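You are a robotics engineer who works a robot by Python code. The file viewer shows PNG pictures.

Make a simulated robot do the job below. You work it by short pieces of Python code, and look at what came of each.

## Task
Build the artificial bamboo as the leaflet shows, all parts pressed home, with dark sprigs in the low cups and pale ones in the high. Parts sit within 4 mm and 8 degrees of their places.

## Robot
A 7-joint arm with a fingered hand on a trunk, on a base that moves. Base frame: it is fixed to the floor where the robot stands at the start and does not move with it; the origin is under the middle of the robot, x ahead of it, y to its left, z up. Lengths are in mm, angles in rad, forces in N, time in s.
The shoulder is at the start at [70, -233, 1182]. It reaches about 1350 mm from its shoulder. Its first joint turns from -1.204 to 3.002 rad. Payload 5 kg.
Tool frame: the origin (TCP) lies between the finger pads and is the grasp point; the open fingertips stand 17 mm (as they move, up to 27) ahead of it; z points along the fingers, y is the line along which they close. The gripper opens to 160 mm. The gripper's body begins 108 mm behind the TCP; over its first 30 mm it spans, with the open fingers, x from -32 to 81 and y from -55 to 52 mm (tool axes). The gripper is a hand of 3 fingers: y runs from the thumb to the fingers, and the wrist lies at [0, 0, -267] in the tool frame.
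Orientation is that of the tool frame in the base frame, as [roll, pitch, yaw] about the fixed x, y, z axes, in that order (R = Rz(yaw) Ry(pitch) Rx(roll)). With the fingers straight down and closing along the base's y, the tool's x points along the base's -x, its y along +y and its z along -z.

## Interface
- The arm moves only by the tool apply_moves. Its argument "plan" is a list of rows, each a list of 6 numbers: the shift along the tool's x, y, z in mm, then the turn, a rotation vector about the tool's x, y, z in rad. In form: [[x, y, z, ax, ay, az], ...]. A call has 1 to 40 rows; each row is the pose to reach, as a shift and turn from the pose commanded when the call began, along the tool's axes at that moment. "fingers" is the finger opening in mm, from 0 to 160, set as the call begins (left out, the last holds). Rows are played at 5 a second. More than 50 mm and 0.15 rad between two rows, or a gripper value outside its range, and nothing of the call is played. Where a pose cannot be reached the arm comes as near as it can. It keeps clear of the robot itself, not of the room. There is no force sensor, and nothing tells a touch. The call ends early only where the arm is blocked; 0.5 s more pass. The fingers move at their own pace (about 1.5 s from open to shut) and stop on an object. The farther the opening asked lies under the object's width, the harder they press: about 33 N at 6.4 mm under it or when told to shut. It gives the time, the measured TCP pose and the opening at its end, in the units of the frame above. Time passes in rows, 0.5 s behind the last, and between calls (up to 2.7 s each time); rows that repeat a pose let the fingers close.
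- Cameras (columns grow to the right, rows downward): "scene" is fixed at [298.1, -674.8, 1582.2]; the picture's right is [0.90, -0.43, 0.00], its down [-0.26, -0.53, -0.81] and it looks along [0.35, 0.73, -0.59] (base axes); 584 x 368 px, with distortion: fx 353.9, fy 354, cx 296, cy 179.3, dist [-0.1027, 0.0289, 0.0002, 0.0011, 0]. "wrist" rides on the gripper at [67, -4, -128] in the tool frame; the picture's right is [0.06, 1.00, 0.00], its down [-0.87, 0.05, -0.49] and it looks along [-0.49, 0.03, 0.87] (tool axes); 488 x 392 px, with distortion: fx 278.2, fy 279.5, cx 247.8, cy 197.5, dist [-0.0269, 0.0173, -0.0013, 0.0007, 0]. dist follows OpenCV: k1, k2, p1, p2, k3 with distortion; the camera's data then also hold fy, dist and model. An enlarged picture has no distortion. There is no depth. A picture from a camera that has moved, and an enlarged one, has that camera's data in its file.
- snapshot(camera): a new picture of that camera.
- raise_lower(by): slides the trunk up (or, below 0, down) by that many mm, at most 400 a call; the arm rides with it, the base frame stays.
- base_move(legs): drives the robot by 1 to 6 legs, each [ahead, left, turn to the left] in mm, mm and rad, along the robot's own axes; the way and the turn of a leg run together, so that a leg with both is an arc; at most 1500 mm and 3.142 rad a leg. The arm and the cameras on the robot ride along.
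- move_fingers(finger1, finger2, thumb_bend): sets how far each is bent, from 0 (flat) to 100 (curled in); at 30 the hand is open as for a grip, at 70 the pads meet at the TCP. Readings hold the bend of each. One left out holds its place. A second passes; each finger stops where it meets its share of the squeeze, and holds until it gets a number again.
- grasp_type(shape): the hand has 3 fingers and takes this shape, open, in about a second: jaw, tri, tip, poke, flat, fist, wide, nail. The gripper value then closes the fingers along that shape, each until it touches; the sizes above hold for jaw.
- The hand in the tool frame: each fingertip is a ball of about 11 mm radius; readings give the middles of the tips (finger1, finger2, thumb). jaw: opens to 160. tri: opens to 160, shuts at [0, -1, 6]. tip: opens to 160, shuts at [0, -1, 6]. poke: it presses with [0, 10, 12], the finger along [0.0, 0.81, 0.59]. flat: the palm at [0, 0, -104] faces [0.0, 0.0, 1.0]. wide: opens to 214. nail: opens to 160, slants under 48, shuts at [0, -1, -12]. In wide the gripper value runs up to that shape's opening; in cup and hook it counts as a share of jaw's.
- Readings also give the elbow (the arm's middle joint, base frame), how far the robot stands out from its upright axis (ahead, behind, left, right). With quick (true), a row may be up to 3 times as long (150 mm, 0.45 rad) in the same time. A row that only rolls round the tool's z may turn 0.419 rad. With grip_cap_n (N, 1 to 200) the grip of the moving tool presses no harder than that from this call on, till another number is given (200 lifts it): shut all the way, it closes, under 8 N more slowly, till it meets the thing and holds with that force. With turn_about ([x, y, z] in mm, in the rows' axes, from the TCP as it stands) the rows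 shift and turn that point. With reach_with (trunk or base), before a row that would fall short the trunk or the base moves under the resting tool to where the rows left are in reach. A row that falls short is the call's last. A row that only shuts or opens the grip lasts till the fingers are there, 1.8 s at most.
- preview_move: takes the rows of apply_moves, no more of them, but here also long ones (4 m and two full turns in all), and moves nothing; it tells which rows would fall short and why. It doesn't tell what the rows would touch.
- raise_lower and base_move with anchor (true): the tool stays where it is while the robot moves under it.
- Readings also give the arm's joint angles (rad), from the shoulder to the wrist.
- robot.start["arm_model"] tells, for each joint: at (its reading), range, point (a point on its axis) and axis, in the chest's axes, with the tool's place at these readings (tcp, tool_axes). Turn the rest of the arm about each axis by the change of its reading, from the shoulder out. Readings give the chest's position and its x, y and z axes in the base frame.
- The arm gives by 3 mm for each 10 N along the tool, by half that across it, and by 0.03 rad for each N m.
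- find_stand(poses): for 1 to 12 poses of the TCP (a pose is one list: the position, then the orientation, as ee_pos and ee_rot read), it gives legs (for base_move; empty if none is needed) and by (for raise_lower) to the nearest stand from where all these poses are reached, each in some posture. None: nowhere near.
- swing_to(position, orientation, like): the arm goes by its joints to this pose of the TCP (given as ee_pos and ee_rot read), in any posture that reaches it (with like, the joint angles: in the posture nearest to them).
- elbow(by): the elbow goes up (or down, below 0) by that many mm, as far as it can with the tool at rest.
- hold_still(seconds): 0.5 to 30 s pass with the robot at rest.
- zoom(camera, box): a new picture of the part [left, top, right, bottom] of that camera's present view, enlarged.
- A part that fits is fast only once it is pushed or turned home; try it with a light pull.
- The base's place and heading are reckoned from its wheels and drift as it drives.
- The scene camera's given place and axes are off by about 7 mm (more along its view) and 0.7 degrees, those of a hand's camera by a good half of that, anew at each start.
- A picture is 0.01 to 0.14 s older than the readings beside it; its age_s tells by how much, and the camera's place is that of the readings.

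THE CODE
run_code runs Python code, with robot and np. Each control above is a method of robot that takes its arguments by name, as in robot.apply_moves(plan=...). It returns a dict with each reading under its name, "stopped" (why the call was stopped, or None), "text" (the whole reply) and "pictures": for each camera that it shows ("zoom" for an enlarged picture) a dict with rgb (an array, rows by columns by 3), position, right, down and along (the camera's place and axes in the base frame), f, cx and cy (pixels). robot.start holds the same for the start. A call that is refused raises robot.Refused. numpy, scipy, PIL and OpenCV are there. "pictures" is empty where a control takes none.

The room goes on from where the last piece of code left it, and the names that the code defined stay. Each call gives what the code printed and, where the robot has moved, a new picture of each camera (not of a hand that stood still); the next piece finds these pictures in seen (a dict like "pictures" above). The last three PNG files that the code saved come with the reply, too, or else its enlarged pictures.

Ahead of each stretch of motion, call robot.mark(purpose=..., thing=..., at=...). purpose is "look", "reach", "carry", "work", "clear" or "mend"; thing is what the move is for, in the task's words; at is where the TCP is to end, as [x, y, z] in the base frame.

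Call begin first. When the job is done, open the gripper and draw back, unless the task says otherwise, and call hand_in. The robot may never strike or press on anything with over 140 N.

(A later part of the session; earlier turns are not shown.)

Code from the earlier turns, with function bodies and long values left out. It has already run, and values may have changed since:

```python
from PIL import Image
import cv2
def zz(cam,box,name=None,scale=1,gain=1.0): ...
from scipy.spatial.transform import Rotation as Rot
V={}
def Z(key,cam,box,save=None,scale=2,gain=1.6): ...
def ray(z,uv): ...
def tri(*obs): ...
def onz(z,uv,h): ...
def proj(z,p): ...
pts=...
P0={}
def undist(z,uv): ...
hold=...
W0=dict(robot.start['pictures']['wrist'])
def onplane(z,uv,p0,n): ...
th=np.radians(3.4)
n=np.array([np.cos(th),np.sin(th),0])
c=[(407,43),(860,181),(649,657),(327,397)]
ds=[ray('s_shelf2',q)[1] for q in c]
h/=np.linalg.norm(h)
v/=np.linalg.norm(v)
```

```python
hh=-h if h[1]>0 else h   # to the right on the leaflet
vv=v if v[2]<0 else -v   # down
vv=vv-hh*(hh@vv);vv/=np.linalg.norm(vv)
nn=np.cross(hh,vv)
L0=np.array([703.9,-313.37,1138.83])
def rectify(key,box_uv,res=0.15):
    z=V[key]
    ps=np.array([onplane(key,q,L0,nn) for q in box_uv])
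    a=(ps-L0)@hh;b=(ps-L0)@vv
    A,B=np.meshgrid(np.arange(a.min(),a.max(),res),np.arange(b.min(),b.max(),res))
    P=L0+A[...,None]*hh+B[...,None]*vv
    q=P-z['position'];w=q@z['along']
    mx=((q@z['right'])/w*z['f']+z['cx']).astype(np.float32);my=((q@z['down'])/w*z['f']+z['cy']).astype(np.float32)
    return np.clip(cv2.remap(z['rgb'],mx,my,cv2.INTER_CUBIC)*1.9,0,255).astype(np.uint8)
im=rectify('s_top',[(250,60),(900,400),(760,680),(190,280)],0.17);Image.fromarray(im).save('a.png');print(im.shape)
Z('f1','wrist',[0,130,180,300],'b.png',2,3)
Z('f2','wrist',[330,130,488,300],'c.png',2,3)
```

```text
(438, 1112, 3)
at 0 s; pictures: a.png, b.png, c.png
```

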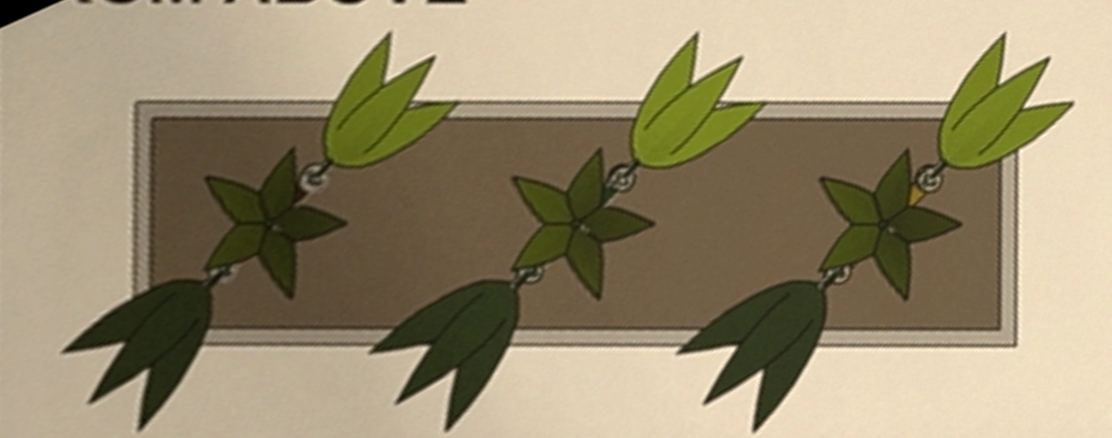

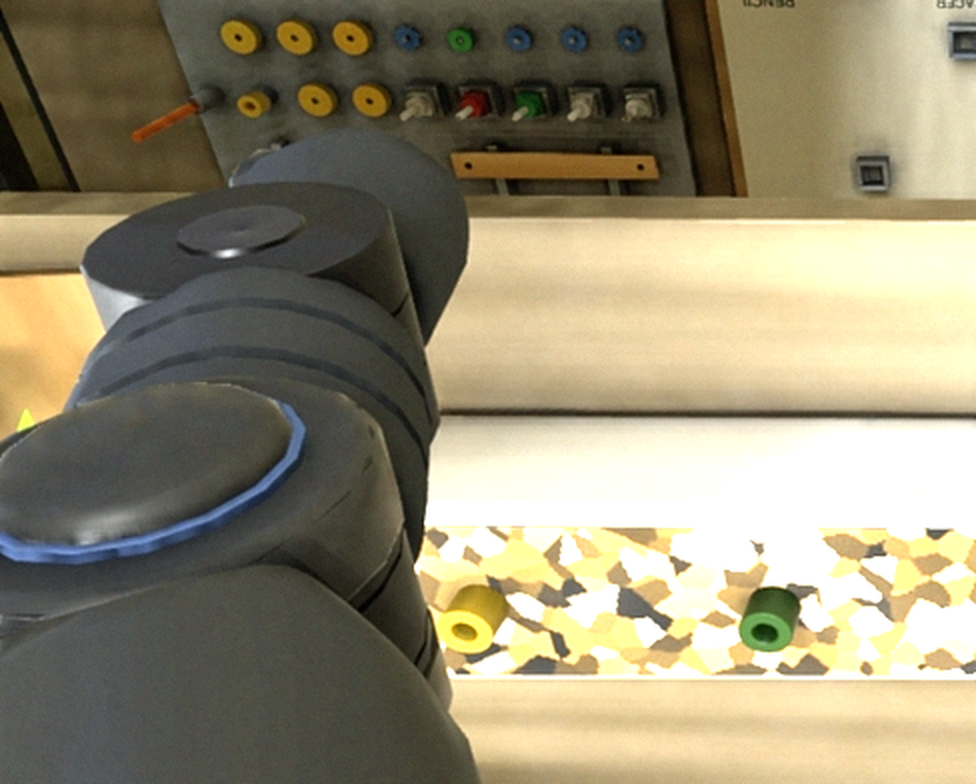

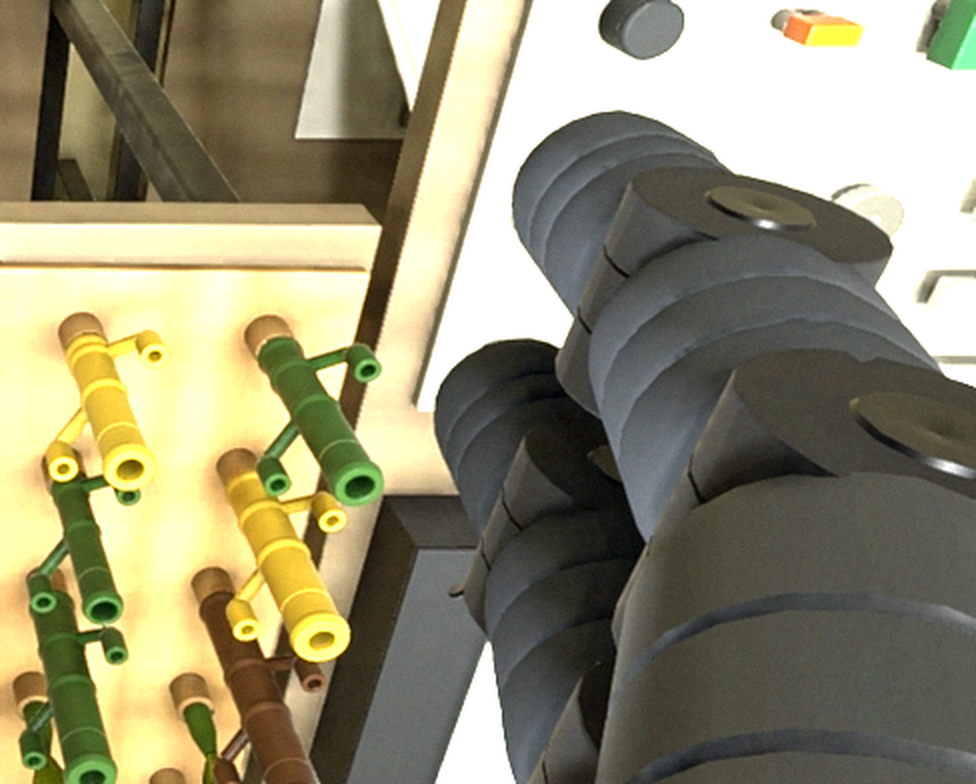

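```python
Z('l2','scene',[305,22,402,84]);Z('l4','scene',[365,45,462,120]);Z('l6','scene',[295,60,392,130]);Z('lf','scene',[285,95,382,160])
im1=rectify('l2',[(510,130),(860,250),(710,740),(395,590)],0.12)
im2=rectify('l4',[(590,125),(1025,280),(830,740),(430,570)],0.12)
im3=rectify('lf',[(330,150),(620,200),(540,560),(340,450)],0.12)
H=max(i.shape[0] for i in (im1,im2))
pad=lambda i:np.pad(i,((0,H-i.shape[0]),(0,0),(0,0)))
Image.fromarray(np.hstack([pad(im1),pad(im2)])).save('a.png')
Image.fromarray(im3).save('b.png')
for nm,o in {'C1 base':(('s_st',(820,455)),('w0b',(217,250))),'C2 base':(('s_st',(743,360)),('w0b',(478,255))),'C3 base':(('s_st',(905,318)),('w0b',(444,407))),
 'C3 t1':(('s_st',(968,107)),('w0b',(474,739))),'C3 t2':(('s_st',(906,77)),('w0b',(598,718))),'C3 t3':(('s_st',(826,100)),('w0b',(621,639))),'C3 t4':(('s_st',(921,145)),('w0b',(418,678))),'C3 neck':(('s_st',(902,260)),('w0b',(466,480)))}.items():
    print(nm,*tri(*o))
```

```text
C1 base [654.31 513.3  814.78] [3.92 3.92]
C2 base [650.66 588.08 815.55] [3.9 3.9]
C3 base [716.53 591.93 814.48] [4.36 4.36]
C3 t1 [745.52 585.34 900.33] [4.06 4.06]
C3 t2 [732.9  616.53 901.13] [4.16 4.16]
C3 t3 [700.73 615.38 899.5 ] [3.92 3.92]
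C3 t4 [719.12 564.6  900.56] [3.92 3.92]
C3 neck [717.55 592.65 839.16] [4.15 4.15]
at 0 s; pictures: a.png, b.png
```

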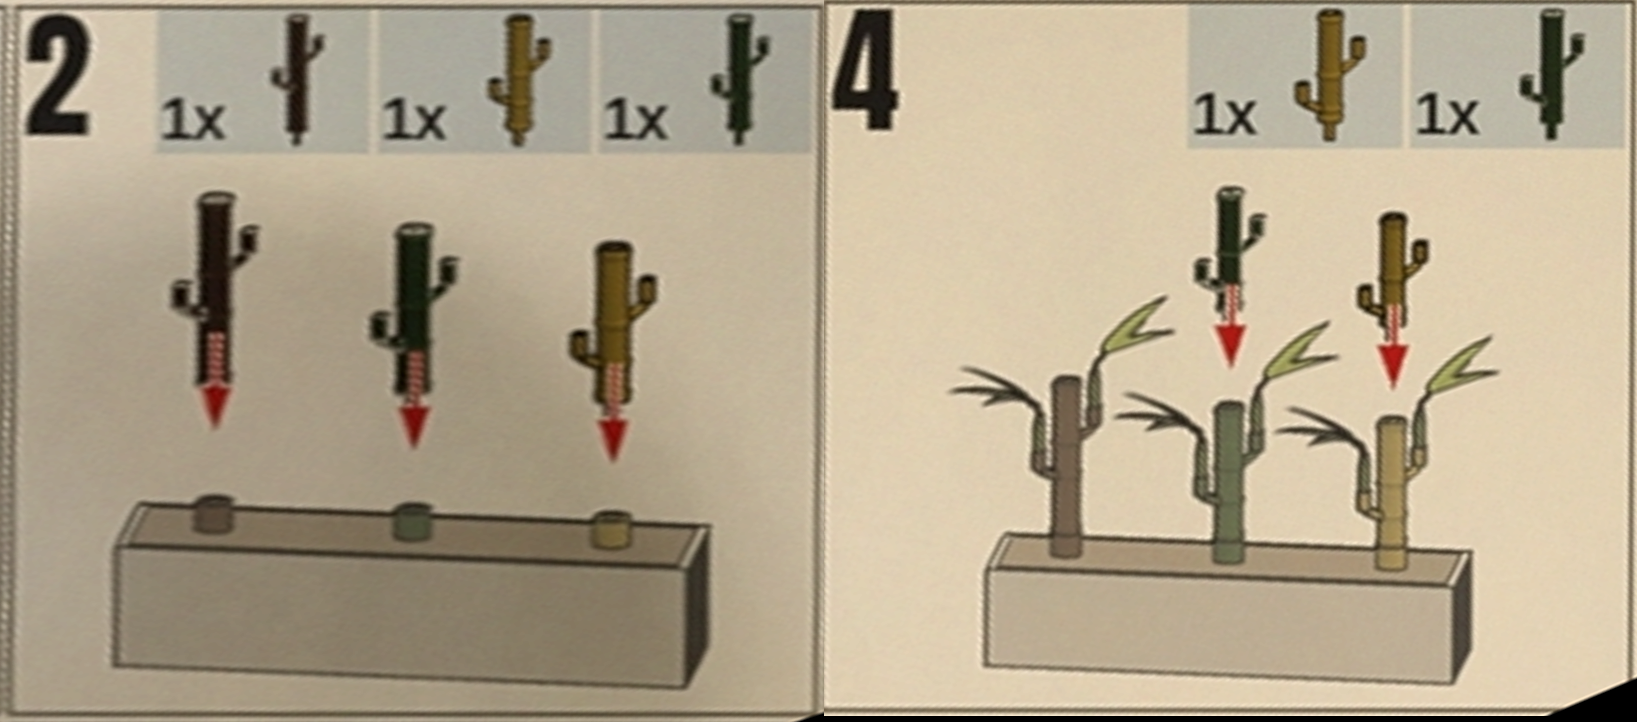

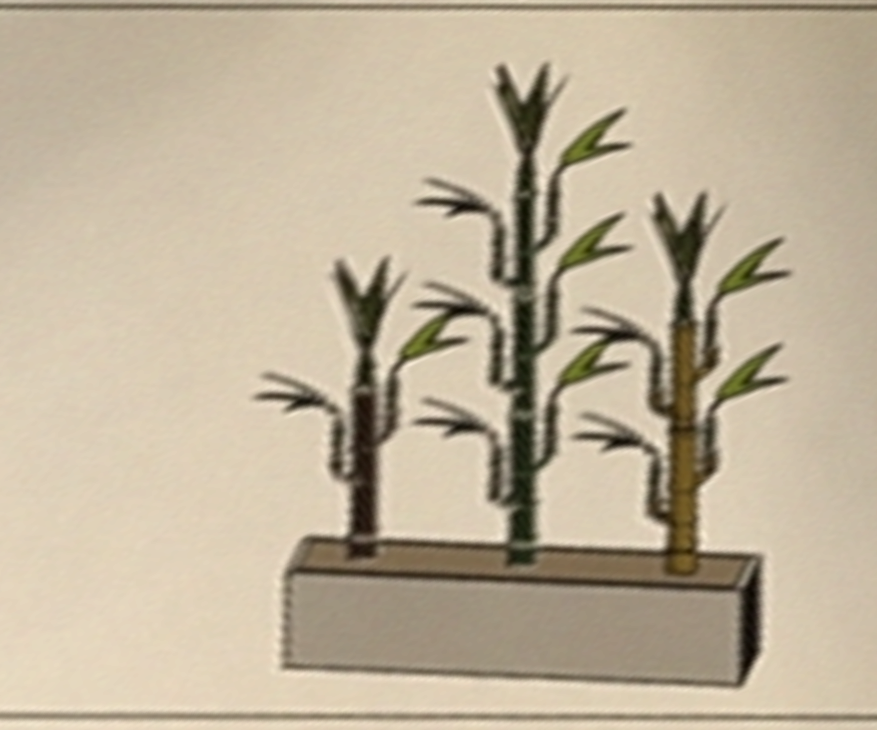

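```python
AM=robot.start['arm_model']
def Rtool(xaz,tilt=0.0):
    """hand down, tool x toward azimuth xaz (deg); tilt>0 leans the wrist toward +x tool side"""
    a=np.radians(xaz);x=np.array([np.cos(a),np.sin(a),0]);z=np.array([0,0,-1.]);y=np.cross(z,x)
    t=np.radians(tilt)
    return np.column_stack([x*np.cos(t)+z*np.sin(t),y,z*np.cos(t)-x*np.sin(t)])
def rpy(R): return Rot.from_matrix(R).as_euler('xyz')
def Rof(r): return Rot.from_euler('xyz',r['ee_rot']).as_matrix()
def pose(p,R): return [float(x) for x in list(p)+list(rpy(R))]
st=robot.start
p0=np.array(st['ee_pos']);R0=Rof(st)
def row(p,R,pc,Rc): return [float(x) for x in list(Rc.T@(np.array(p)-pc))+list(Rot.from_matrix(Rc.T@R).as_rotvec())]
tests={'B1':([586,586,915],Rtool(138.5)),'sB':([557,376,980],Rtool(138.5)),'sY':([571,149,960],Rtool(138.5)),'p1':([553,-18,830],Rtool(186)),'d6':([771,-198,830],Rtool(186,30)),'C3':([717,592,830],Rtool(183,45)),'top':([564,263,1160],Rtool(183,45))}
for k,(p,R) in tests.items():
    r=robot.preview_move(plan=[row(p,R,p0,R0)]);print(k,r['text'],[a for a in r if a not in('text','pictures')])
print(robot.find_stand(poses=[pose(*t) for t in tests.values()]))
```

```text
B1 would fall short: row 1 (row 1: the arm would meet the robot's body; short by 324.0 mm and 0.559 rad; no clear posture reaches the last pose from here; it does with the base 0.0 mm ahead and 200.0 to the left; it does with the tool turned by [0.524, 0.035, 0.0] rad about the base axes; with reach_with the robot looks for a place from which the rows are in reach)
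fingertips at the last pose, as now bent (base frame): [[634.0, 663.0, 910.0], [657.0, 643.0, 910.0], [525.0, 517.0, 912.0]] ['stopped', 'would fall short', 'fingertips at the last pose, as now bent (base frame)']
sB every row is in reach
fingertips at the last pose, as now bent (base frame): [[605.0, 453.0, 975.0], [627.0, 433.0, 975.0], [495.0, 307.0, 977.0]] ['stopped', 'every row is in reach', 'fingertips at the last pose, as now bent (base frame)']
sY every row is in reach
fingertips at the last pose, as now bent (base frame): [[618.0, 226.0, 955.0], [641.0, 206.0, 955.0], [509.0, 80.0, 956.0]] ['stopped', 'every row is in reach', 'fingertips at the last pose, as now bent (base frame)']
p1 every row is in reach
fingertips at the last pose, as now bent (base frame): [[528.0, 70.0, 825.0], [558.0, 73.0, 825.0], [562.0, -110.0, 827.0]] ['stopped', 'every row is in reach', 'fingertips at the last pose, as now bent (base frame)']
d6 every row is in reach
fingertips at the last pose, as now bent (base frame): [[751.0, -110.0, 818.0], [777.0, -107.0, 834.0], [782.0, -290.0, 828.0]] ['stopped', 'every row is in reach', 'fingertips at the last pose, as now bent (base frame)']
C3 would fall short: row 1 (row 1: the arm would meet the robot's body; short by 530.0 mm and 0.75 rad; no clear posture reaches the last pose from here; it does with the base 0.0 mm ahead and 100.0 to the left; it does with the tool turned by [0.14, -0.175, 0.14] rad about the base axes; with reach_with the robot looks for a place from which the rows are in reach)
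fingertips at the last pose, as now bent (base frame): [[707.0, 681.0, 817.0], [728.0, 682.0, 838.0], [725.0, 500.0, 829.0]] ['stopped', 'would fall short', 'fingertips at the last pose, as now bent (base frame)']
top every row is in reach
fingertips at the last pose, as now bent (base frame): [[552.0, 352.0, 1146.0], [573.0, 353.0, 1168.0], [571.0, 171.0, 1158.0]] ['stopped', 'every row is in reach', 'fingertips at the last pose, as now bent (base frame)']
{'stopped': None, 'text': 'legs: [[0.0, 150.0, 0.0]]\nby: 0.0', 'legs': [[0.0, 150.0, 0.0]], 'by': 0.0, 'pictures': {}}
at 0 s; pictures: scene, wrist
```

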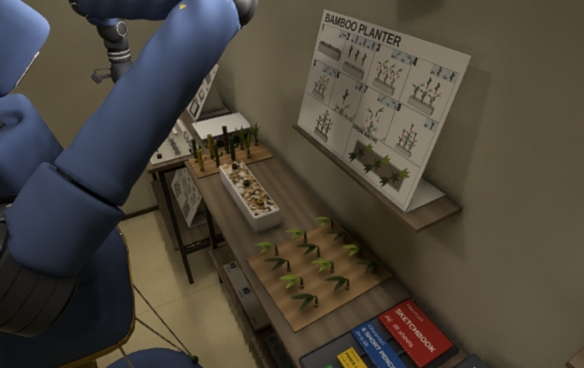

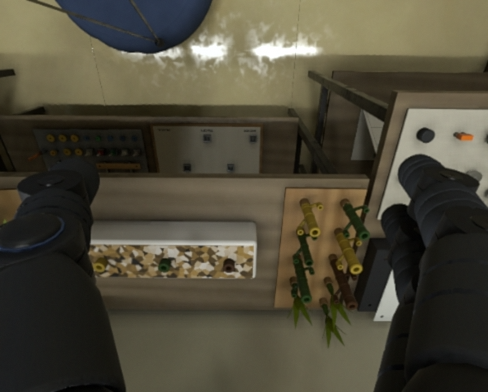

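```python
from scipy.optimize import least_squares
qa=np.array(AM['at']);PT=np.array(AM['point']);AX=np.array(AM['axis']);AX/=np.linalg.norm(AX,axis=1)[:,None]
RG=np.array(AM['range']);TCP0=np.array(AM['tcp']);TA=np.array(AM['tool_axes']).T
def fk(q):
    R=np.eye(3);t=np.zeros(3);pts=[]
    for i in range(7):
        pts.append(R@PT[i]+t)
        Ri=Rot.from_rotvec(AX[i]*(q[i]-qa[i])).as_matrix()
        t=R@(PT[i]-Ri@PT[i])+t;R=R@Ri
    return R@TCP0+t,R@TA,np.array(pts)
def ik(p,R,chest,q0,w=0.5,fix=None):
    def f(q):
        pp,RR,_=fk(q)
        e=[pp+chest-p,300*Rot.from_matrix(R.T@RR).as_rotvec(),w*(q-q0)]
        if fix is not None: e.append([300*(q[fix[0]]-fix[1])])
        return np.concatenate(e)
    s=least_squares(f,np.clip(q0,RG[:,0]+1e-3,RG[:,1]-1e-3),bounds=(RG[:,0],RG[:,1]))
    pp,RR,pts=fk(s.x)
    return s.x,np.linalg.norm(s.fun[:6]),pts+chest
print(np.linalg.norm(np.diff(PT,axis=0),axis=1))
for uv in [(397,92),(488,93),(368,205)]:
    o,d=undist(W0,uv);print('neighbour',[o+d*(zz_-o[2])/d[2] for zz_ in (795,830)])
for by in (200,300,400):
  for cz in (1181,):
    print('base',by,cz)
    ch=np.array([3,by,cz])
    for k,(p,R) in tests.items():
        for q2 in (-0.3,0.2,0.7):
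            q,e,pts=ik(np.array(p,float),R,ch,np.array([1.2,q2,-0.8,1.8,-0.8,0.5,1.5]),fix=(1,q2),w=0.05)
            if e<2: print(k,q,'el',pts[3].round(),'j5',pts[4].round())
```

```text
[ 88.   168.47 394.95 425.85  94.24  55.  ]
neighbour [array([263.87, 615.04, 795.  ]), array([259.68, 596.94, 830.  ])]
neighbour [array([256.71, 752.55, 795.  ]), array([253.09, 723.5 , 830.  ])]
neighbour [array([460.63, 625.26, 795.  ]), array([440.78, 606.35, 830.  ])]
base 200 1181
B1 [ 1.98 -0.3  -1.82  1.49 -1.22  0.42  2.54] el [ 555.  167. 1384.] j5 [ 549.  577. 1268.]
sB [ 2.71 -0.3  -2.49  2.02 -0.05  0.61  2.98] el [ 317.  154. 1651.] j5 [ 515.  342. 1324.]
sY [ 2.54  0.2  -2.48  2.24 -0.55  0.43  2.54] el [ 407. -123. 1623.] j5 [ 533.  139. 1312.]
p1 [ 2.15  0.7  -2.32  2.33 -1.03  0.09  1.38] el [ 458. -375. 1405.] j5 [ 545.  -17. 1191.]
top [ 2.47  0.2  -1.7   2.41 -1.38 -0.02  2.17] el [ 418. -109. 1617.] j5 [ 310.  251. 1416.]
base 300 1181
B1 [ 2.38 -0.3  -2.25  1.78 -0.5   0.59  2.86] el [ 449.  260. 1550.] j5 [ 542.  558. 1260.]
sB [ 2.28  0.2  -2.02  2.13 -0.96  0.45  2.63] el [ 502.  -12. 1533.] j5 [ 518.  363. 1332.]
sY [ 2.03  0.7  -1.81  2.27 -1.4   0.31  2.28] el [ 479. -268. 1375.] j5 [ 542.  149. 1316.]
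C3 [ 1.94 -0.3  -2.08  1.78 -1.24 -0.48  2.06] el [ 567.  263. 1355.] j5 [ 496.  601. 1105.]
base 400 1181
B1 [ 2.54 -0.3  -2.47  1.96 -0.18  0.53  2.91] el [ 392.  354. 1603.] j5 [ 547.  558. 1263.]
sB [ 2.55  0.2  -2.39  2.24 -0.6   0.47  2.59] el [ 403.   80. 1627.] j5 [ 516.  364. 1331.]
sY [ 2.48  0.7  -2.45  2.3  -0.99  0.37  2.13] el [ 363. -177. 1517.] j5 [ 538.  154. 1315.]
C3 [ 2.15 -0.3  -2.31  1.98 -0.97 -0.46  2.18] el [ 526.  359. 1449.] j5 [ 492.  604. 1103.]
at 0 s; pictures: none, as the robot has not moved
```

```python
robot.mark(purpose='reach',thing='brown stalk',at=[586,586,912])
r=robot.grasp_type(shape='tip');print(r['text'])
```

```text
t: 0.9
ee_pos: [277.8, 391.7, 1107.0]
ee_rot: [-3.139, -0.003, -3.14]
finger_gap: 159.6
shape: tip
bend: [30.0, 30.0, 30.0]
fingertips: [[15.6, 90.1, 6.9], [-15.0, 89.2, 7.0], [0.2, -91.3, 5.3]]
joint angles: [2.171, -0.384, -1.281, 1.817, -1.461, 0.541, 2.314]
elbow: [481.9, 8.8, 1475.8]
trunk travel left (down, up): [-572.0, 368.0]
robot x, y, heading: [0.2, -1.0, -0.0]
stands out: [589.0, 280.0, 495.0, 323.0]
chest position: [3.3, 1.0, 1180.9]
chest axes: [[1.0, 0.0, -0.0031], [0.0, 1.0, -0.0005], [0.0031, 0.0005, 1.0]]
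at 1 s; pictures: scene, wrist
```

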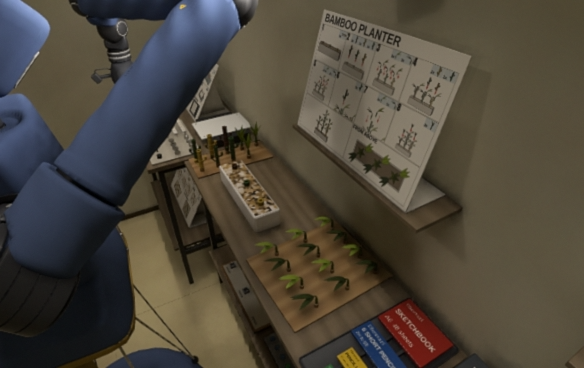

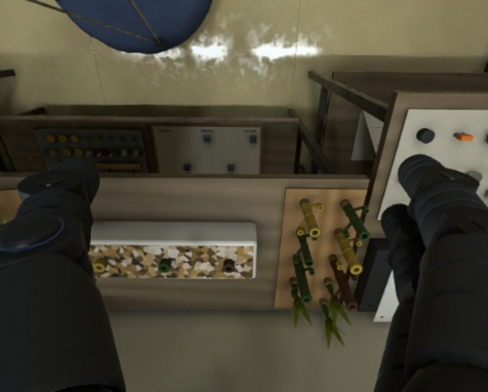

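```python
def chain(ps,shift):
    return [row(np.array(p,float)-shift,R,p0,R0) for p,R in ps]
A=Rtool(138.5)
chains={
'stalks':[([400,560,1050],Rtool(160)),([586,586,1000],A),([586,586,912],A),([586,586,1030],A),([557,376,1030],A),([557,376,970],A),([455,578,1000],A),([455,578,885],A),([460,505,880],A),([564,263,1160],A),([571,149,1080],A),([571,149,950],A)],
'dark':[([560,300,1100],Rtool(170)),([560,-85,950],Rtool(186)),([560,-85,825],Rtool(186)),([574,-220,825],Rtool(186)),([673,-210,825],Rtool(186,25)),([771,-198,825],Rtool(186,25)),([758,-63,825],Rtool(186,25)),([560,0,1000],Rtool(160,25)),([553,165,935],Rtool(138.5,25)),([540,392,950],Rtool(138.5,25)),([546,279,1130],Rtool(138.5,25))],
'pale':[([560,300,1100],Rtool(170)),([600,-85,950],Rtool(186,25)),([765,-131,825],Rtool(186,25)),([751,6,825],Rtool(186,25)),([520,0,1000],Rtool(230,25)),([500,300,1050],Rtool(318.5,25)),([575,360,975],Rtool(318.5,25)),([582,247,960],Rtool(318.5,25)),([582,247,1150],Rtool(318.5,10)),([589,133,955],Rtool(318.5,0)),([589,133,1050],Rtool(318.5,0))],
'crown':[([500,500,1000],Rtool(183,30)),([717,592,830],Rtool(183,45)),([650,513,830],Rtool(183,45)),([557,376,1000],Rtool(183,45)),([564,263,1190],Rtool(183,45)),([571,149,1060],Rtool(183,45))],
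}
for sh in ([0,200,0],[0,280,0],[0,350,0],[-60,280,0],[0,280,100],[0,200,100],[0,280,-100]):
    print(sh)
    for k,c in chains.items():
        r=robot.preview_move(plan=chain(c,np.array(sh)));print('   ',k,r['text'].split('\n')[0][:170])
```

```text
[0, 200, 0]
    stalks every row is in reach
    dark would fall short: row 8 (row 8: joint 3, 4 at its end (1 is at the shoulder); short by 29.0 mm and 0.052 rad; another posture of the arm reaches the last pose; with reach
    pale would fall short: row 5, 6 (row 5: joint 3, 4 at its end (1 is at the shoulder); short by 50.0 mm and 0.122 rad; another posture of the arm reaches the last pose; with re
    crown would fall short: row 6 (row 6: joint 1, 4 at its end (1 is at the shoulder); short by 89.0 mm and 0.0 rad; the last pose is in reach with the trunk moved by -150.0 mm; w
[0, 280, 0]
    stalks every row is in reach
    dark would fall short: row 8, 9 (row 8: joint 3, 4 at its end (1 is at the shoulder); short by 35.0 mm and 0.052 rad; another posture of the arm reaches the last pose; with re
    pale would fall short: row 5 (row 5: joint 3, 4 at its end (1 is at the shoulder); short by 13.0 mm and 0.035 rad; another posture of the arm reaches the last pose; with reach
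    crown would fall short: row 6 (row 6: joint 4 at its end (1 is at the shoulder); short by 162.0 mm and 0.0 rad; the last pose is in reach with the trunk moved by -200.0 mm; wit
[0, 350, 0]
    stalks every row is in reach
    dark would fall short: row 8, 9 (row 8: joint 4, 5 at its end (1 is at the shoulder); short by 23.0 mm and 0.035 rad; another posture of the arm reaches the last pose; with re
    pale every row is in reach
    crown would fall short: row 4, 5, 6 (row 4: joint 4 at its end (1 is at the shoulder); short by 33.0 mm and 0.0 rad; the last pose is in reach with the trunk moved by -200.0 mm
[-60, 280, 0]
    stalks every row is in reach
    dark every row is in reach
    pale every row is in reach
    crown would fall short: row 6 (row 6: joint 4 at its end (1 is at the shoulder); short by 68.0 mm and 0.0 rad; the last pose is in reach with the trunk moved by -100.0 mm; with
[0, 280, 100]
    stalks every row is in reach
    dark would fall short: row 8, 9 (row 8: joint 3, 4 at its end (1 is at the shoulder); short by 33.0 mm and 0.052 rad; another posture of the arm reaches the last pose; with re
    pale would fall short: row 5, 6 (row 5: joint 3, 4 at its end (1 is at the shoulder); short by 14.0 mm and 0.035 rad; another posture of the arm reaches the last pose; with re
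    crown would fall short: row 5, 6 (row 5: joint 4, 5 at its end (1 is at the shoulder); short by 134.0 mm and 0.0 rad; the last pose is in reach with the trunk moved by 250.0 mm
[0, 200, 100]
    stalks every row is in reach
    dark would fall short: row 8 (row 8: joint 4 at its end (1 is at the shoulder); short by 31.0 mm and 0.052 rad; another posture of the arm reaches the last pose; with reach_wi
    pale would fall short: row 5, 6 (row 5: joint 4 at its end (1 is at the shoulder); short by 46.0 mm and 0.122 rad; another posture of the arm reaches the last pose; with reach
    crown would fall short: row 6 (row 6: joint 4 at its end (1 is at the shoulder); short by 139.0 mm and 0.0 rad; the last pose is in reach with the trunk moved by 200.0 mm; with
[0, 280, -100]
    stalks every row is in reach
    dark every row is in reach
    pale every row is in reach
    crown would fall short: row 6 (row 6: joint 1, 4 at its end (1 is at the shoulder); short by 78.0 mm and 0.0 rad; the last pose is in reach with the trunk moved by -100.0 mm; w
at 1 s; pictures: scene, wrist
```

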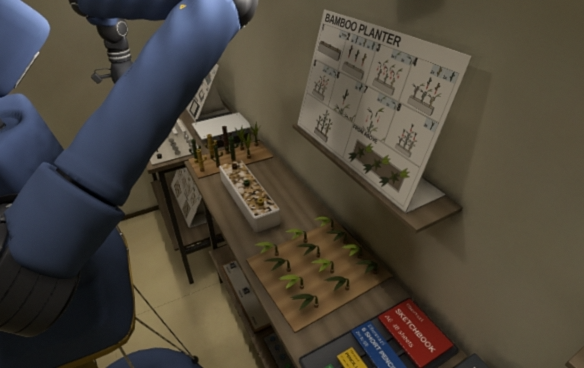

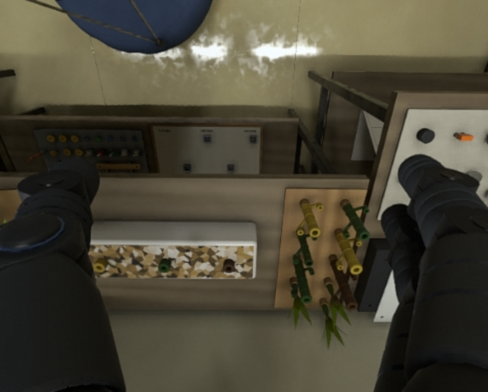

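```python
for sh in ([-100,280,0],[-100,350,0],[-150,300,0],[-100,280,-80],[-150,300,-80],[-100,220,-80]):
    print(sh)
    for k,c in chains.items():
        r=robot.preview_move(plan=chain(c,np.array(sh)));print('   ',k,r['text'].split('\n')[0][:120])
def track(c,ch,q):
    pp,RR,_=fk(q);pp=pp+ch;out=[]
    for p,R in c:
        p=np.array(p,float);rv=Rot.from_matrix(RR.T@R).as_rotvec()
        for s in np.linspace(0,1,6)[1:]:
            q,e,pts=ik(pp+(p-pp)*s,RR@Rot.from_rotvec(rv*s).as_matrix(),ch,q,w=2)
        pp,RR=p,R;out.append((p,q,e,pts))
    return out
ch=np.array([-97,281,1181.])
for k,c in chains.items():
    print(k)
    for p,q,e,pts in track(c,ch,qa.copy()): print(p,q,round(e,1),'el',pts[3].round(),'j5',pts[4].round())
```

```text
[-100, 280, 0]
    stalks every row is in reach
    dark every row is in reach
    pale every row is in reach
    crown every row is in reach
[-100, 350, 0]
    stalks every row is in reach
    dark every row is in reach
    pale every row is in reach
    crown every row is in reach
[-150, 300, 0]
    stalks every row is in reach
    dark every row is in reach
    pale every row is in reach
    crown every row is in reach
[-100, 280, -80]
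    stalks every row is in reach
    dark every row is in reach
    pale every row is in reach
    crown every row is in reach
[-150, 300, -80]
    stalks every row is in reach
    dark every row is in reach
    pale every row is in reach
    crown every row is in reach
[-100, 220, -80]
    stalks every row is in reach
    dark every row is in reach
    pale every row is in reach
    crown every row is in reach
stalks
[ 400.  560. 1050.] [ 2.02 -0.09 -1.51  1.82 -1.47  0.44  2.3 ] 0.0 el [ 469.  134. 1426.] j5 [ 363.  545. 1402.]
[ 586.  586. 1000.] [ 1.95 -0.15 -1.7   1.39 -1.46  0.4   2.26] 0.0 el [ 482.  168. 1382.] j5 [ 549.  587. 1353.]
[586. 586. 912.] [ 1.85 -0.15 -1.75  1.42 -1.39  0.31  2.3 ] 0.0 el [ 499.  169. 1329.] j5 [ 557.  586. 1268.]
[ 586.  586. 1030.] [ 1.99 -0.15 -1.7   1.37 -1.47  0.45  2.25] 0.0 el [ 471.  169. 1405.] j5 [ 545.  588. 1381.]
[ 557.  376. 1030.] [ 2.    0.24 -1.67  1.82 -1.47  0.4   2.31] 0.0 el [ 475.  -47. 1409.] j5 [ 520.  375. 1383.]
[557. 376. 970.] [ 1.93  0.23 -1.71  1.85 -1.42  0.32  2.34] 0.0 el [ 490.  -47. 1374.] j5 [ 527.  375. 1326.]
[ 455.  578. 1000.] [ 1.97 -0.11 -1.61  1.71 -1.43  0.38  2.57] 0.0 el [ 480.  149. 1395.] j5 [ 421.  569. 1354.]
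[455. 578. 885.] [ 1.84 -0.13 -1.71  1.73 -1.35  0.24  2.6 ] 0.0 el [ 502.  159. 1325.] j5 [ 434.  571. 1243.]
[460. 505. 880.] [ 1.83 -0.01 -1.72  1.87 -1.35  0.21  2.6 ] 0.0 el [ 512.   88. 1324.] j5 [ 441.  499. 1239.]
[ 564.  263. 1160.] [ 2.26  0.39 -1.79  1.84 -1.47  0.63  2.13] 0.0 el [ 384. -135. 1516.] j5 [ 509.  272. 1503.]
[ 571.  149. 1080.] [ 2.2   0.59 -1.87  1.97 -1.43  0.51  2.06] 0.0 el [ 368. -234. 1462.] j5 [ 527.  160. 1429.]
[571. 149. 950.] [ 2.05  0.6  -1.93  2.03 -1.32  0.32  2.12] 0.0 el [ 405. -239. 1394.] j5 [ 542.  154. 1306.]
dark
[ 560.  300. 1100.] [ 2.14  0.35 -1.72  1.86 -1.47  0.52  1.67] 0.0 el [ 427. -113. 1468.] j5 [ 513.  304. 1448.]
[560. -85. 950.] [ 2.1   0.98 -2.    2.03 -1.47  0.27  0.9 ] 0.0 el [ 271. -401. 1340.] j5 [ 539.  -72. 1308.]
[560. -85. 825.] [ 1.93  0.98 -2.06  2.03 -1.32  0.1   0.9 ] 0.0 el [ 292. -402. 1286.] j5 [ 552.  -80. 1185.]
[ 574. -220.  825.] [ 1.98  1.13 -2.11  1.88 -1.36  0.11  0.61] 0.0 el [ 223. -448. 1270.] j5 [ 567. -212. 1185.]
[ 673. -210.  825.] [ 1.92  1.22 -2.08  1.93 -0.99 -0.19  0.55] 0.0 el [ 184. -470. 1240.] j5 [ 532. -240. 1155.]
[ 771. -198.  825.] [ 1.87  1.06 -2.07  1.71 -0.94 -0.11  0.53] 0.0 el [ 265. -426. 1254.] j5 [ 625. -223. 1154.]
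[758. -63. 825.] [ 1.85  0.92 -2.04  1.84 -0.99 -0.21  0.77] 0.0 el [ 327. -379. 1267.] j5 [ 621.  -92. 1156.]
[ 560.    0. 1000.] [ 2.18  0.85 -1.95  2.32 -1.46 -0.08  1.77] 0.0 el [ 303. -352. 1397.] j5 [ 424.   51. 1330.]
[553. 165. 935.] [ 2.08  0.37 -1.99  2.21 -1.47 -0.    2.48] 0.0 el [ 443. -124. 1433.] j5 [ 439.  266. 1262.]
[540. 392. 950.] [ 2.09 -0.04 -1.89  1.94 -1.47  0.16  2.6 ] 0.0 el [ 461.  104. 1450.] j5 [ 412.  488. 1273.]
[ 546.  279. 1130.] [ 2.38  0.2  -1.89  2.02 -1.47  0.39  2.39] 0.0 el [ 360.  -27. 1580.] j5 [ 400.  373. 1441.]
pale
[ 560.  300. 1100.] [ 2.14  0.35 -1.72  1.86 -1.47  0.52  1.67] 0.0 el [ 427. -113. 1468.] j5 [ 513.  304. 1448.]
[600. -85. 950.] [ 2.05  1.15 -1.93  2.21 -1.27 -0.15  0.94] 0.0 el [ 207. -451. 1291.] j5 [ 460. -108. 1281.]
[ 765. -131.  825.] [ 1.82  1.01 -2.    1.78 -0.99 -0.18  0.64] 0.0 el [ 292. -409. 1250.] j5 [ 624. -159. 1155.]
[751.   6. 825.] [ 1.81  0.84 -1.97  1.87 -1.04 -0.26  0.89] 0.0 el [ 363. -347. 1262.] j5 [ 619.  -23. 1157.]
[ 520.    0. 1000.] [ 2.11  1.21 -1.85  2.31 -1.18  0.19  0.3 ] 0.0 el [ 175. -465. 1293.] j5 [ 407. -109. 1324.]
[ 500.  300. 1050.] [ 2.09  0.52 -1.84  1.95 -1.09  0.76 -0.83] 0.0 el [ 413. -200. 1424.] j5 [ 544.  202. 1374.]
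[575. 360. 975.] [ 1.98  0.36 -1.91  1.74 -1.05  0.72 -0.92] 0.0 el [ 466. -120. 1387.] j5 [ 624.  267. 1302.]
[582. 247. 960.] [ 2.01  0.52 -2.    1.8  -1.07  0.72 -1.06] 0.0 el [ 432. -201. 1386.] j5 [ 632.  162. 1289.]
[ 582.  247. 1150.] [ 2.32  0.43 -1.97  1.78 -1.28  0.8  -1.07] 0.0 el [ 365. -153. 1529.] j5 [ 560.  223. 1488.]
[589. 133. 955.] [ 2.17  0.56 -2.12  2.   -1.18  0.38 -1.05] 0.0 el [ 385. -226. 1446.] j5 [ 555.  140. 1309.]
[ 589.  133. 1050.] [ 2.29  0.56 -2.08  1.96 -1.26  0.52 -1.09] 0.0 el [ 352. -224. 1494.] j5 [ 544.  144. 1399.]
crown
[ 500.  500. 1000.] [ 2.09 -0.05 -1.71  2.05 -1.42 -0.08  2.05] 0.0 el [ 457.  114. 1455.] j5 [ 326.  494. 1316.]
[717. 592. 830.] [ 1.85 -0.25 -2.06  1.55 -1.17 -0.49  1.77] 0.0 el [ 490.  216. 1312.] j5 [ 500.  590. 1108.]
[650. 513. 830.] [ 1.89 -0.16 -2.07  1.83 -1.25 -0.56  1.97] 0.0 el [ 497.  168. 1338.] j5 [ 437.  521. 1108.]
[ 557.  376. 1000.] [ 2.17  0.08 -1.91  2.27 -1.38 -0.39  2.14] 0.0 el [ 440.   35. 1489.] j5 [ 327.  383. 1272.]
[ 564.  263. 1190.] [ 2.39  0.44 -1.76  2.31 -1.39 -0.1   1.82] 0.0 el [ 331. -159. 1561.] j5 [ 316.  252. 1451.]
[ 571.  149. 1060.] [ 2.23  0.65 -1.91  2.47 -1.34 -0.39  1.75] 0.0 el [ 347. -264. 1460.] j5 [ 346.  144. 1335.]
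at 1 s; pictures: scene, wrist
```

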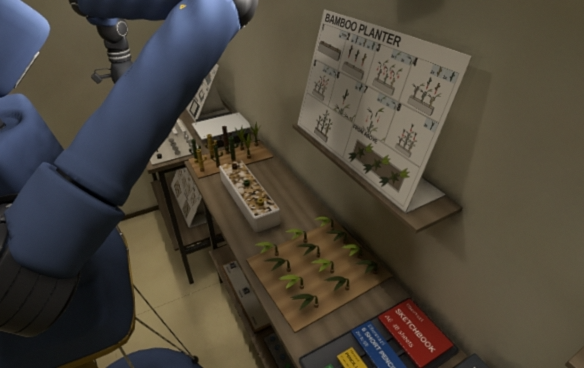

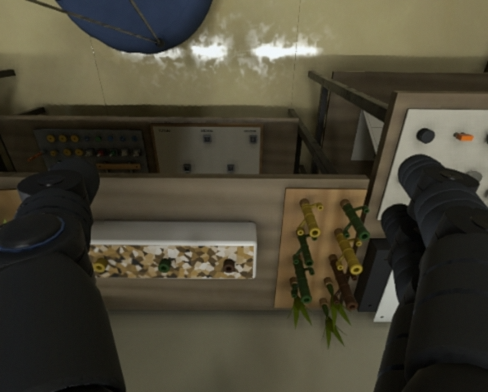

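```python
robot.mark(purpose='reach',thing='brown stalk',at=[586,586,912])
r=robot.base_move(legs=[[-100,260,0]]);print(r['text'])
last=r
```

```text
t: 3.3
ee_pos: [175.7, 663.0, 1107.6]
ee_rot: [-3.139, -0.003, 3.141]
finger_gap: 159.7
shape: tip
bend: [30.0, 30.0, 30.0]
fingertips: [[15.1, 89.9, 5.8], [-15.7, 89.8, 5.8], [0.2, -91.3, 5.3]]
joint angles: [2.171, -0.386, -1.281, 1.817, -1.461, 0.541, 2.314]
elbow: [380.5, 278.9, 1478.6]
trunk travel left (down, up): [-572.0, 368.0]
robot x, y, heading: [-104.6, 269.7, -0.004]
stands out: [588.0, 280.0, 496.0, 322.0]
chest position: [-98.9, 271.2, 1181.7]
chest axes: [[1.0, -0.0021, -0.0029], [0.0021, 1.0, -0.001], [0.0029, 0.001, 1.0]]
at 3 s; pictures: scene, wrist
```

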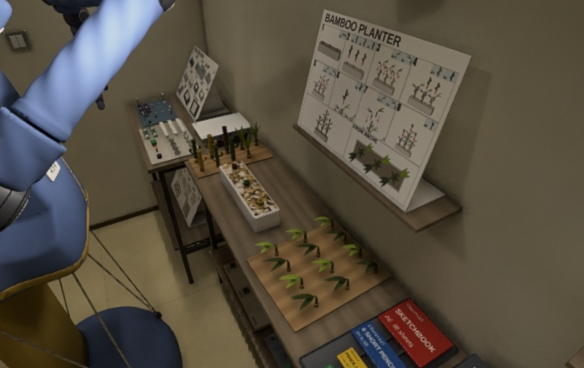

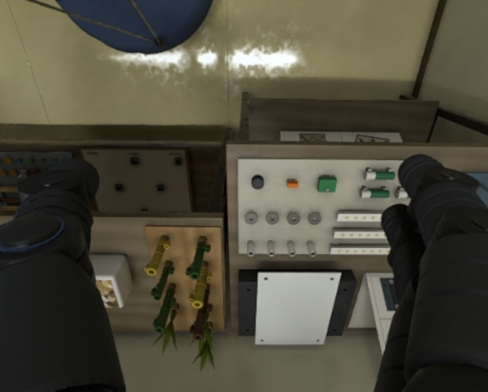

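```python
print(last['ee_pos'],last['ee_rot'],seen['wrist']['position'],seen['wrist']['right'])
def Rcam(z): 
    M=np.column_stack([z['right'],z['down'],z['along']]);u,_,vt=np.linalg.svd(M);return u@vt
for rr,zc in ((st,st['pictures']['wrist']),(last,seen['wrist'])):
    R=Rof(rr);print(R.T@(zc['position']-np.array(rr['ee_pos'])),(R.T@Rcam(zc)).round(4).tolist())
Z('w1a','wrist',[135,225,235,325],'a.png')
Z('w1b','wrist',[135,285,235,375],'b.png')
```

```text
[175.7, 663.0, 1107.6] [-3.139, -0.003, 3.141] [ 110.3  658.9 1234.4] [-0.06  1.   -0.  ]
[  67.19   -4.07 -127.5 ] [[0.0608, -0.868, -0.4929], [0.9981, 0.0533, 0.0293], [0.0008, -0.4938, 0.8696]]
[  65.78   -4.47 -126.59] [[0.0606, -0.8684, -0.4922], [0.9982, 0.0521, 0.0308], [-0.0011, -0.4931, 0.8699]]
at 3 s; pictures: a.png, b.png
```

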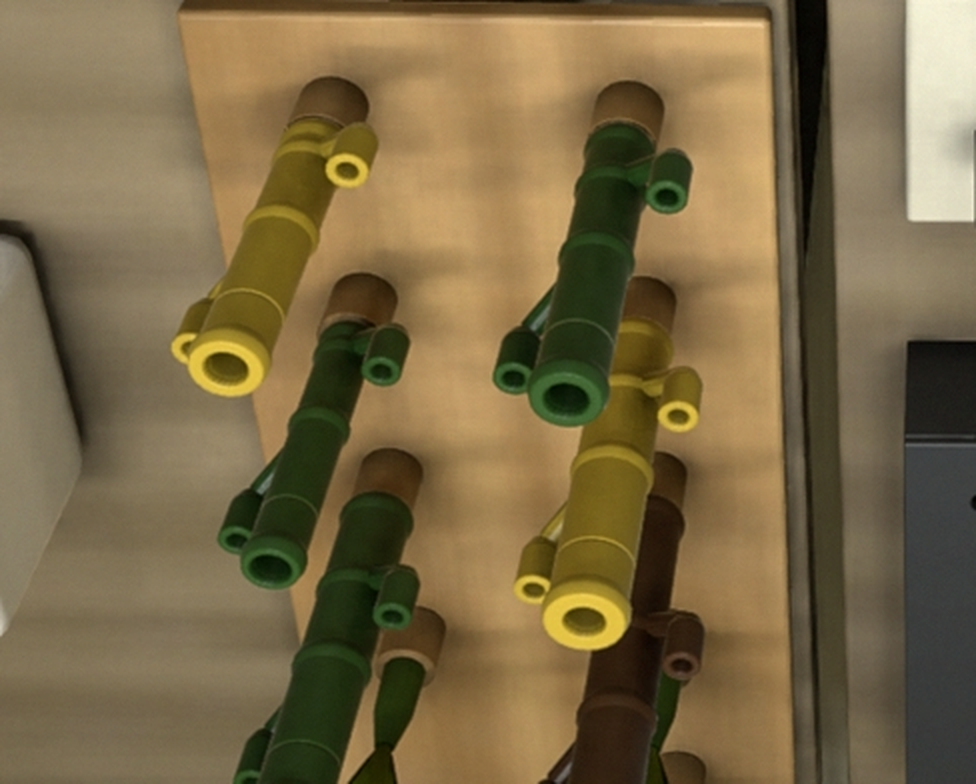

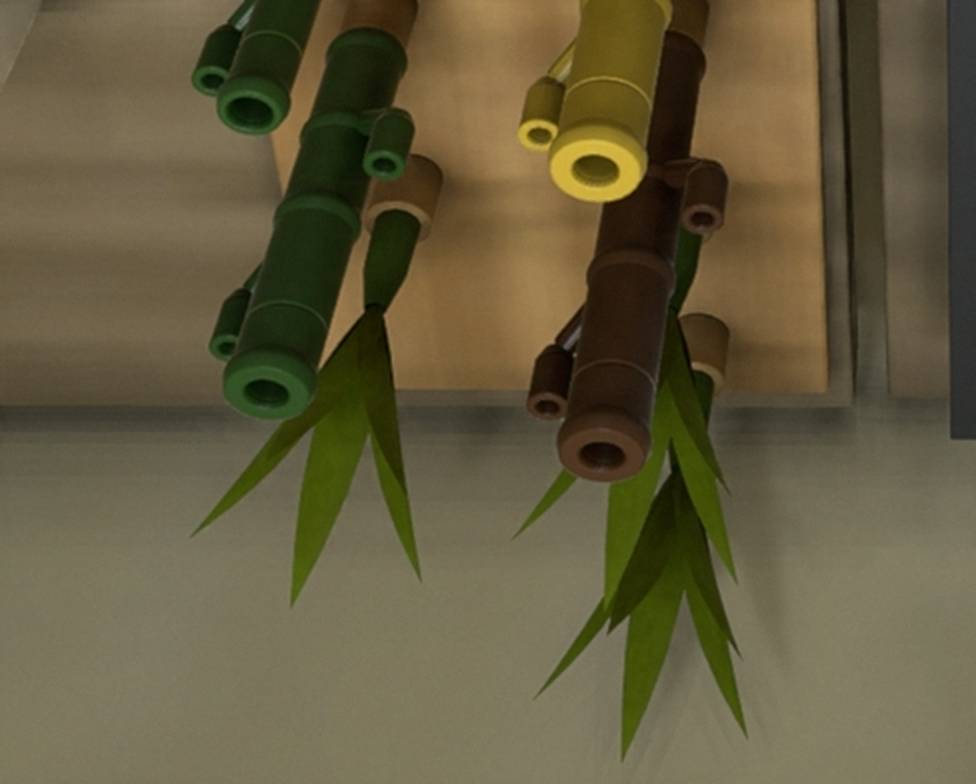

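```python
from scipy.spatial.transform import Slerp
CAMT=np.array([67.1,-4.1,-127.6]);CAMR=Rof(st).T@Rcam(st['pictures']['wrist'])
cmd={'p':np.array(last['ee_pos']),'R':Rof(last)}
LOG=[]
def path(wps,v=42,w=0.125,rad=40,ease=2,start=None,vend=None):
    """wps: list of (p,R[,vmax]); rounded corners, eased ends -> list of poses, one per row"""
    p_s,R_s=start or (cmd['p'],cmd['R'])
    P=[np.array(p_s,float)]+[np.array(x[0],float) for x in wps];Rs=[R_s]+[x[1] for x in wps]
    vm=[x[2] if len(x)>2 else v for x in wps]
    T=[0]
    for i in range(len(wps)):
        ang=np.linalg.norm(Rot.from_matrix(Rs[i].T@Rs[i+1]).as_rotvec())
        T.append(T[-1]+max(np.linalg.norm(P[i+1]-P[i])/vm[i],ang/w,1e-3))
    T=np.array(T);dt=0.02;n=int(np.ceil(T[-1]/dt));k=max(1,int(ease/dt))
    ts=np.clip(np.arange(-k,n+k+1)*dt,0,T[-1])
    Pd=np.column_stack([np.interp(ts,T,np.array(P)[:,j]) for j in range(3)])
    ker=np.ones(k)/k
    Ps=np.column_stack([np.convolve(Pd[:,j],ker,'valid') for j in range(3)]);tss=np.convolve(ts,ker,'valid')
    N=int(np.ceil((len(tss)-1)*dt-1e-6));idx=np.linspace(0,len(tss)-1,N+1)[1:].round().astype(int)
    sl=Slerp(T,Rot.from_matrix(np.array(Rs)))
    out=[(Ps[i],sl(np.clip(tss[i],0,T[-1])).as_matrix()) for i in idx]
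    out[-1]=(P[-1],Rs[-1]);return out
def play(poses,check=True,**kw):
    global last
    plan=[row(p,R,cmd['p'],cmd['R']) for p,R in poses]
    if check:
        pv=robot.preview_move(plan=plan)
        if not pv['text'].startswith('every row'): raise RuntimeError(pv['text'])
    r=robot.apply_moves(plan=plan,**kw);last=r
    cmd['p'],cmd['R']=np.array(poses[-1][0],float),poses[-1][1]
    e=np.array(r['ee_pos'])-cmd['p'];er=Rot.from_matrix(Rof(r)@cmd['R'].T).as_rotvec()
    LOG.append((dict(cmd),{k:v for k,v in r.items() if k!='pictures'}))
    print('t',r['t'],'n',len(plan),'ee',r['ee_pos'],'err',e.round(1),np.degrees(er).round(2),'gap',r['finger_gap'],'tips',r['fingertips'],'q',np.round(r['joint angles'],2),'stop',r['stopped'])
    return r
def go(wps,v=42,w=0.125,ease=2,hold=0,**kw):
    ps=path(wps,v=v,w=w,ease=ease);ps+=[ps[-1]]*hold
    return play(ps,**kw)
def resync():
    cmd['p']=np.array(last['ee_pos']);cmd['R']=Rof(last)
A=Rtool(138.5)
robot.mark(purpose='reach',thing='brown stalk',at=[586,586,910])
r=go([([540,595,1020],A),([584,584,975],A,25)],fingers=46)
print(r['text']);print(r['pictures'].keys())
```

```text
t 7.0 n 14 ee [583.6, 582.8, 976.4] err [-0.4 -1.2  1.4] [ 0.11 -0.1  -0.07] gap 47.7 tips [[15.0, 34.8, 5.6], [-14.8, 33.8, 5.6], [0.4, -35.3, 5.1]] q [ 2.08 -0.19 -1.9   1.45 -1.2   0.54  2.38] stop None
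t: 7.0
ee_pos: [583.6, 582.8, 976.4]
ee_rot: [3.139, 0.0, 2.416]
finger_gap: 47.7
shape: tip
bend: [59.0, 59.0, 58.0]
fingertips: [[15.0, 34.8, 5.6], [-14.8, 33.8, 5.6], [0.4, -35.3, 5.1]]
joint angles: [2.082, -0.187, -1.904, 1.45, -1.197, 0.543, 2.381]
elbow: [447.8, 175.2, 1438.4]
joints allow a turn about the tool's z of: [0.698, -2.269]
trunk travel left (down, up): [-572.0, 368.0]
robot x, y, heading: [-104.4, 269.3, -0.004]
stands out: [759.0, 280.0, 392.0, 314.0]
chest position: [-96.5, 269.3, 1181.5]
chest axes: [[1.0, -0.0023, -0.0046], [0.0023, 1.0, 0.0002], [0.0046, -0.0002, 1.0]]
dict_keys([])
at 7 s; pictures: scene, wrist
```

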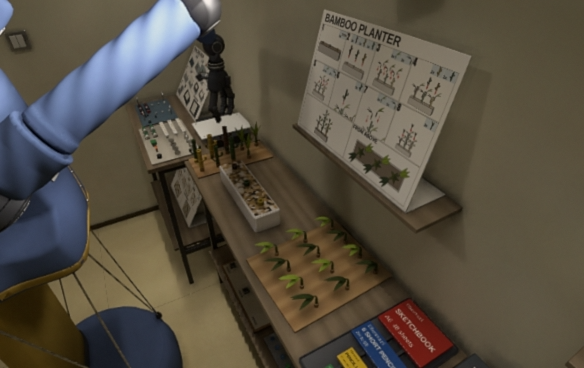

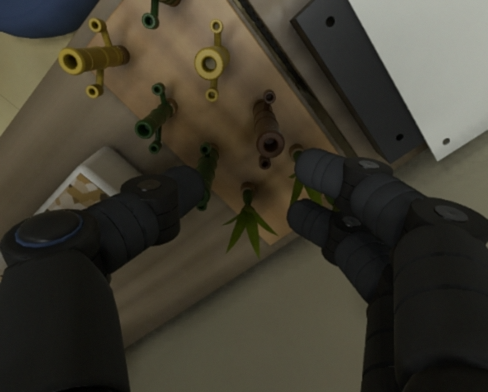

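```python
Z('w2a','wrist',[180,5,310,180],'a.png',2,1.8)
Z('w2b','wrist',[45,0,185,160],'b.png',2,1.8)
Z('s2','scene',[175,55,272,175],'c.png',2,2.2)
z=V['w2a'];print(z['position'],Rof(last).T@(z['position']-np.array(last['ee_pos'])))
```

```text
[ 530.7  623.5 1104.5] [  66.58   -4.32 -128.11]
at 7 s; pictures: a.png, b.png, c.png
```

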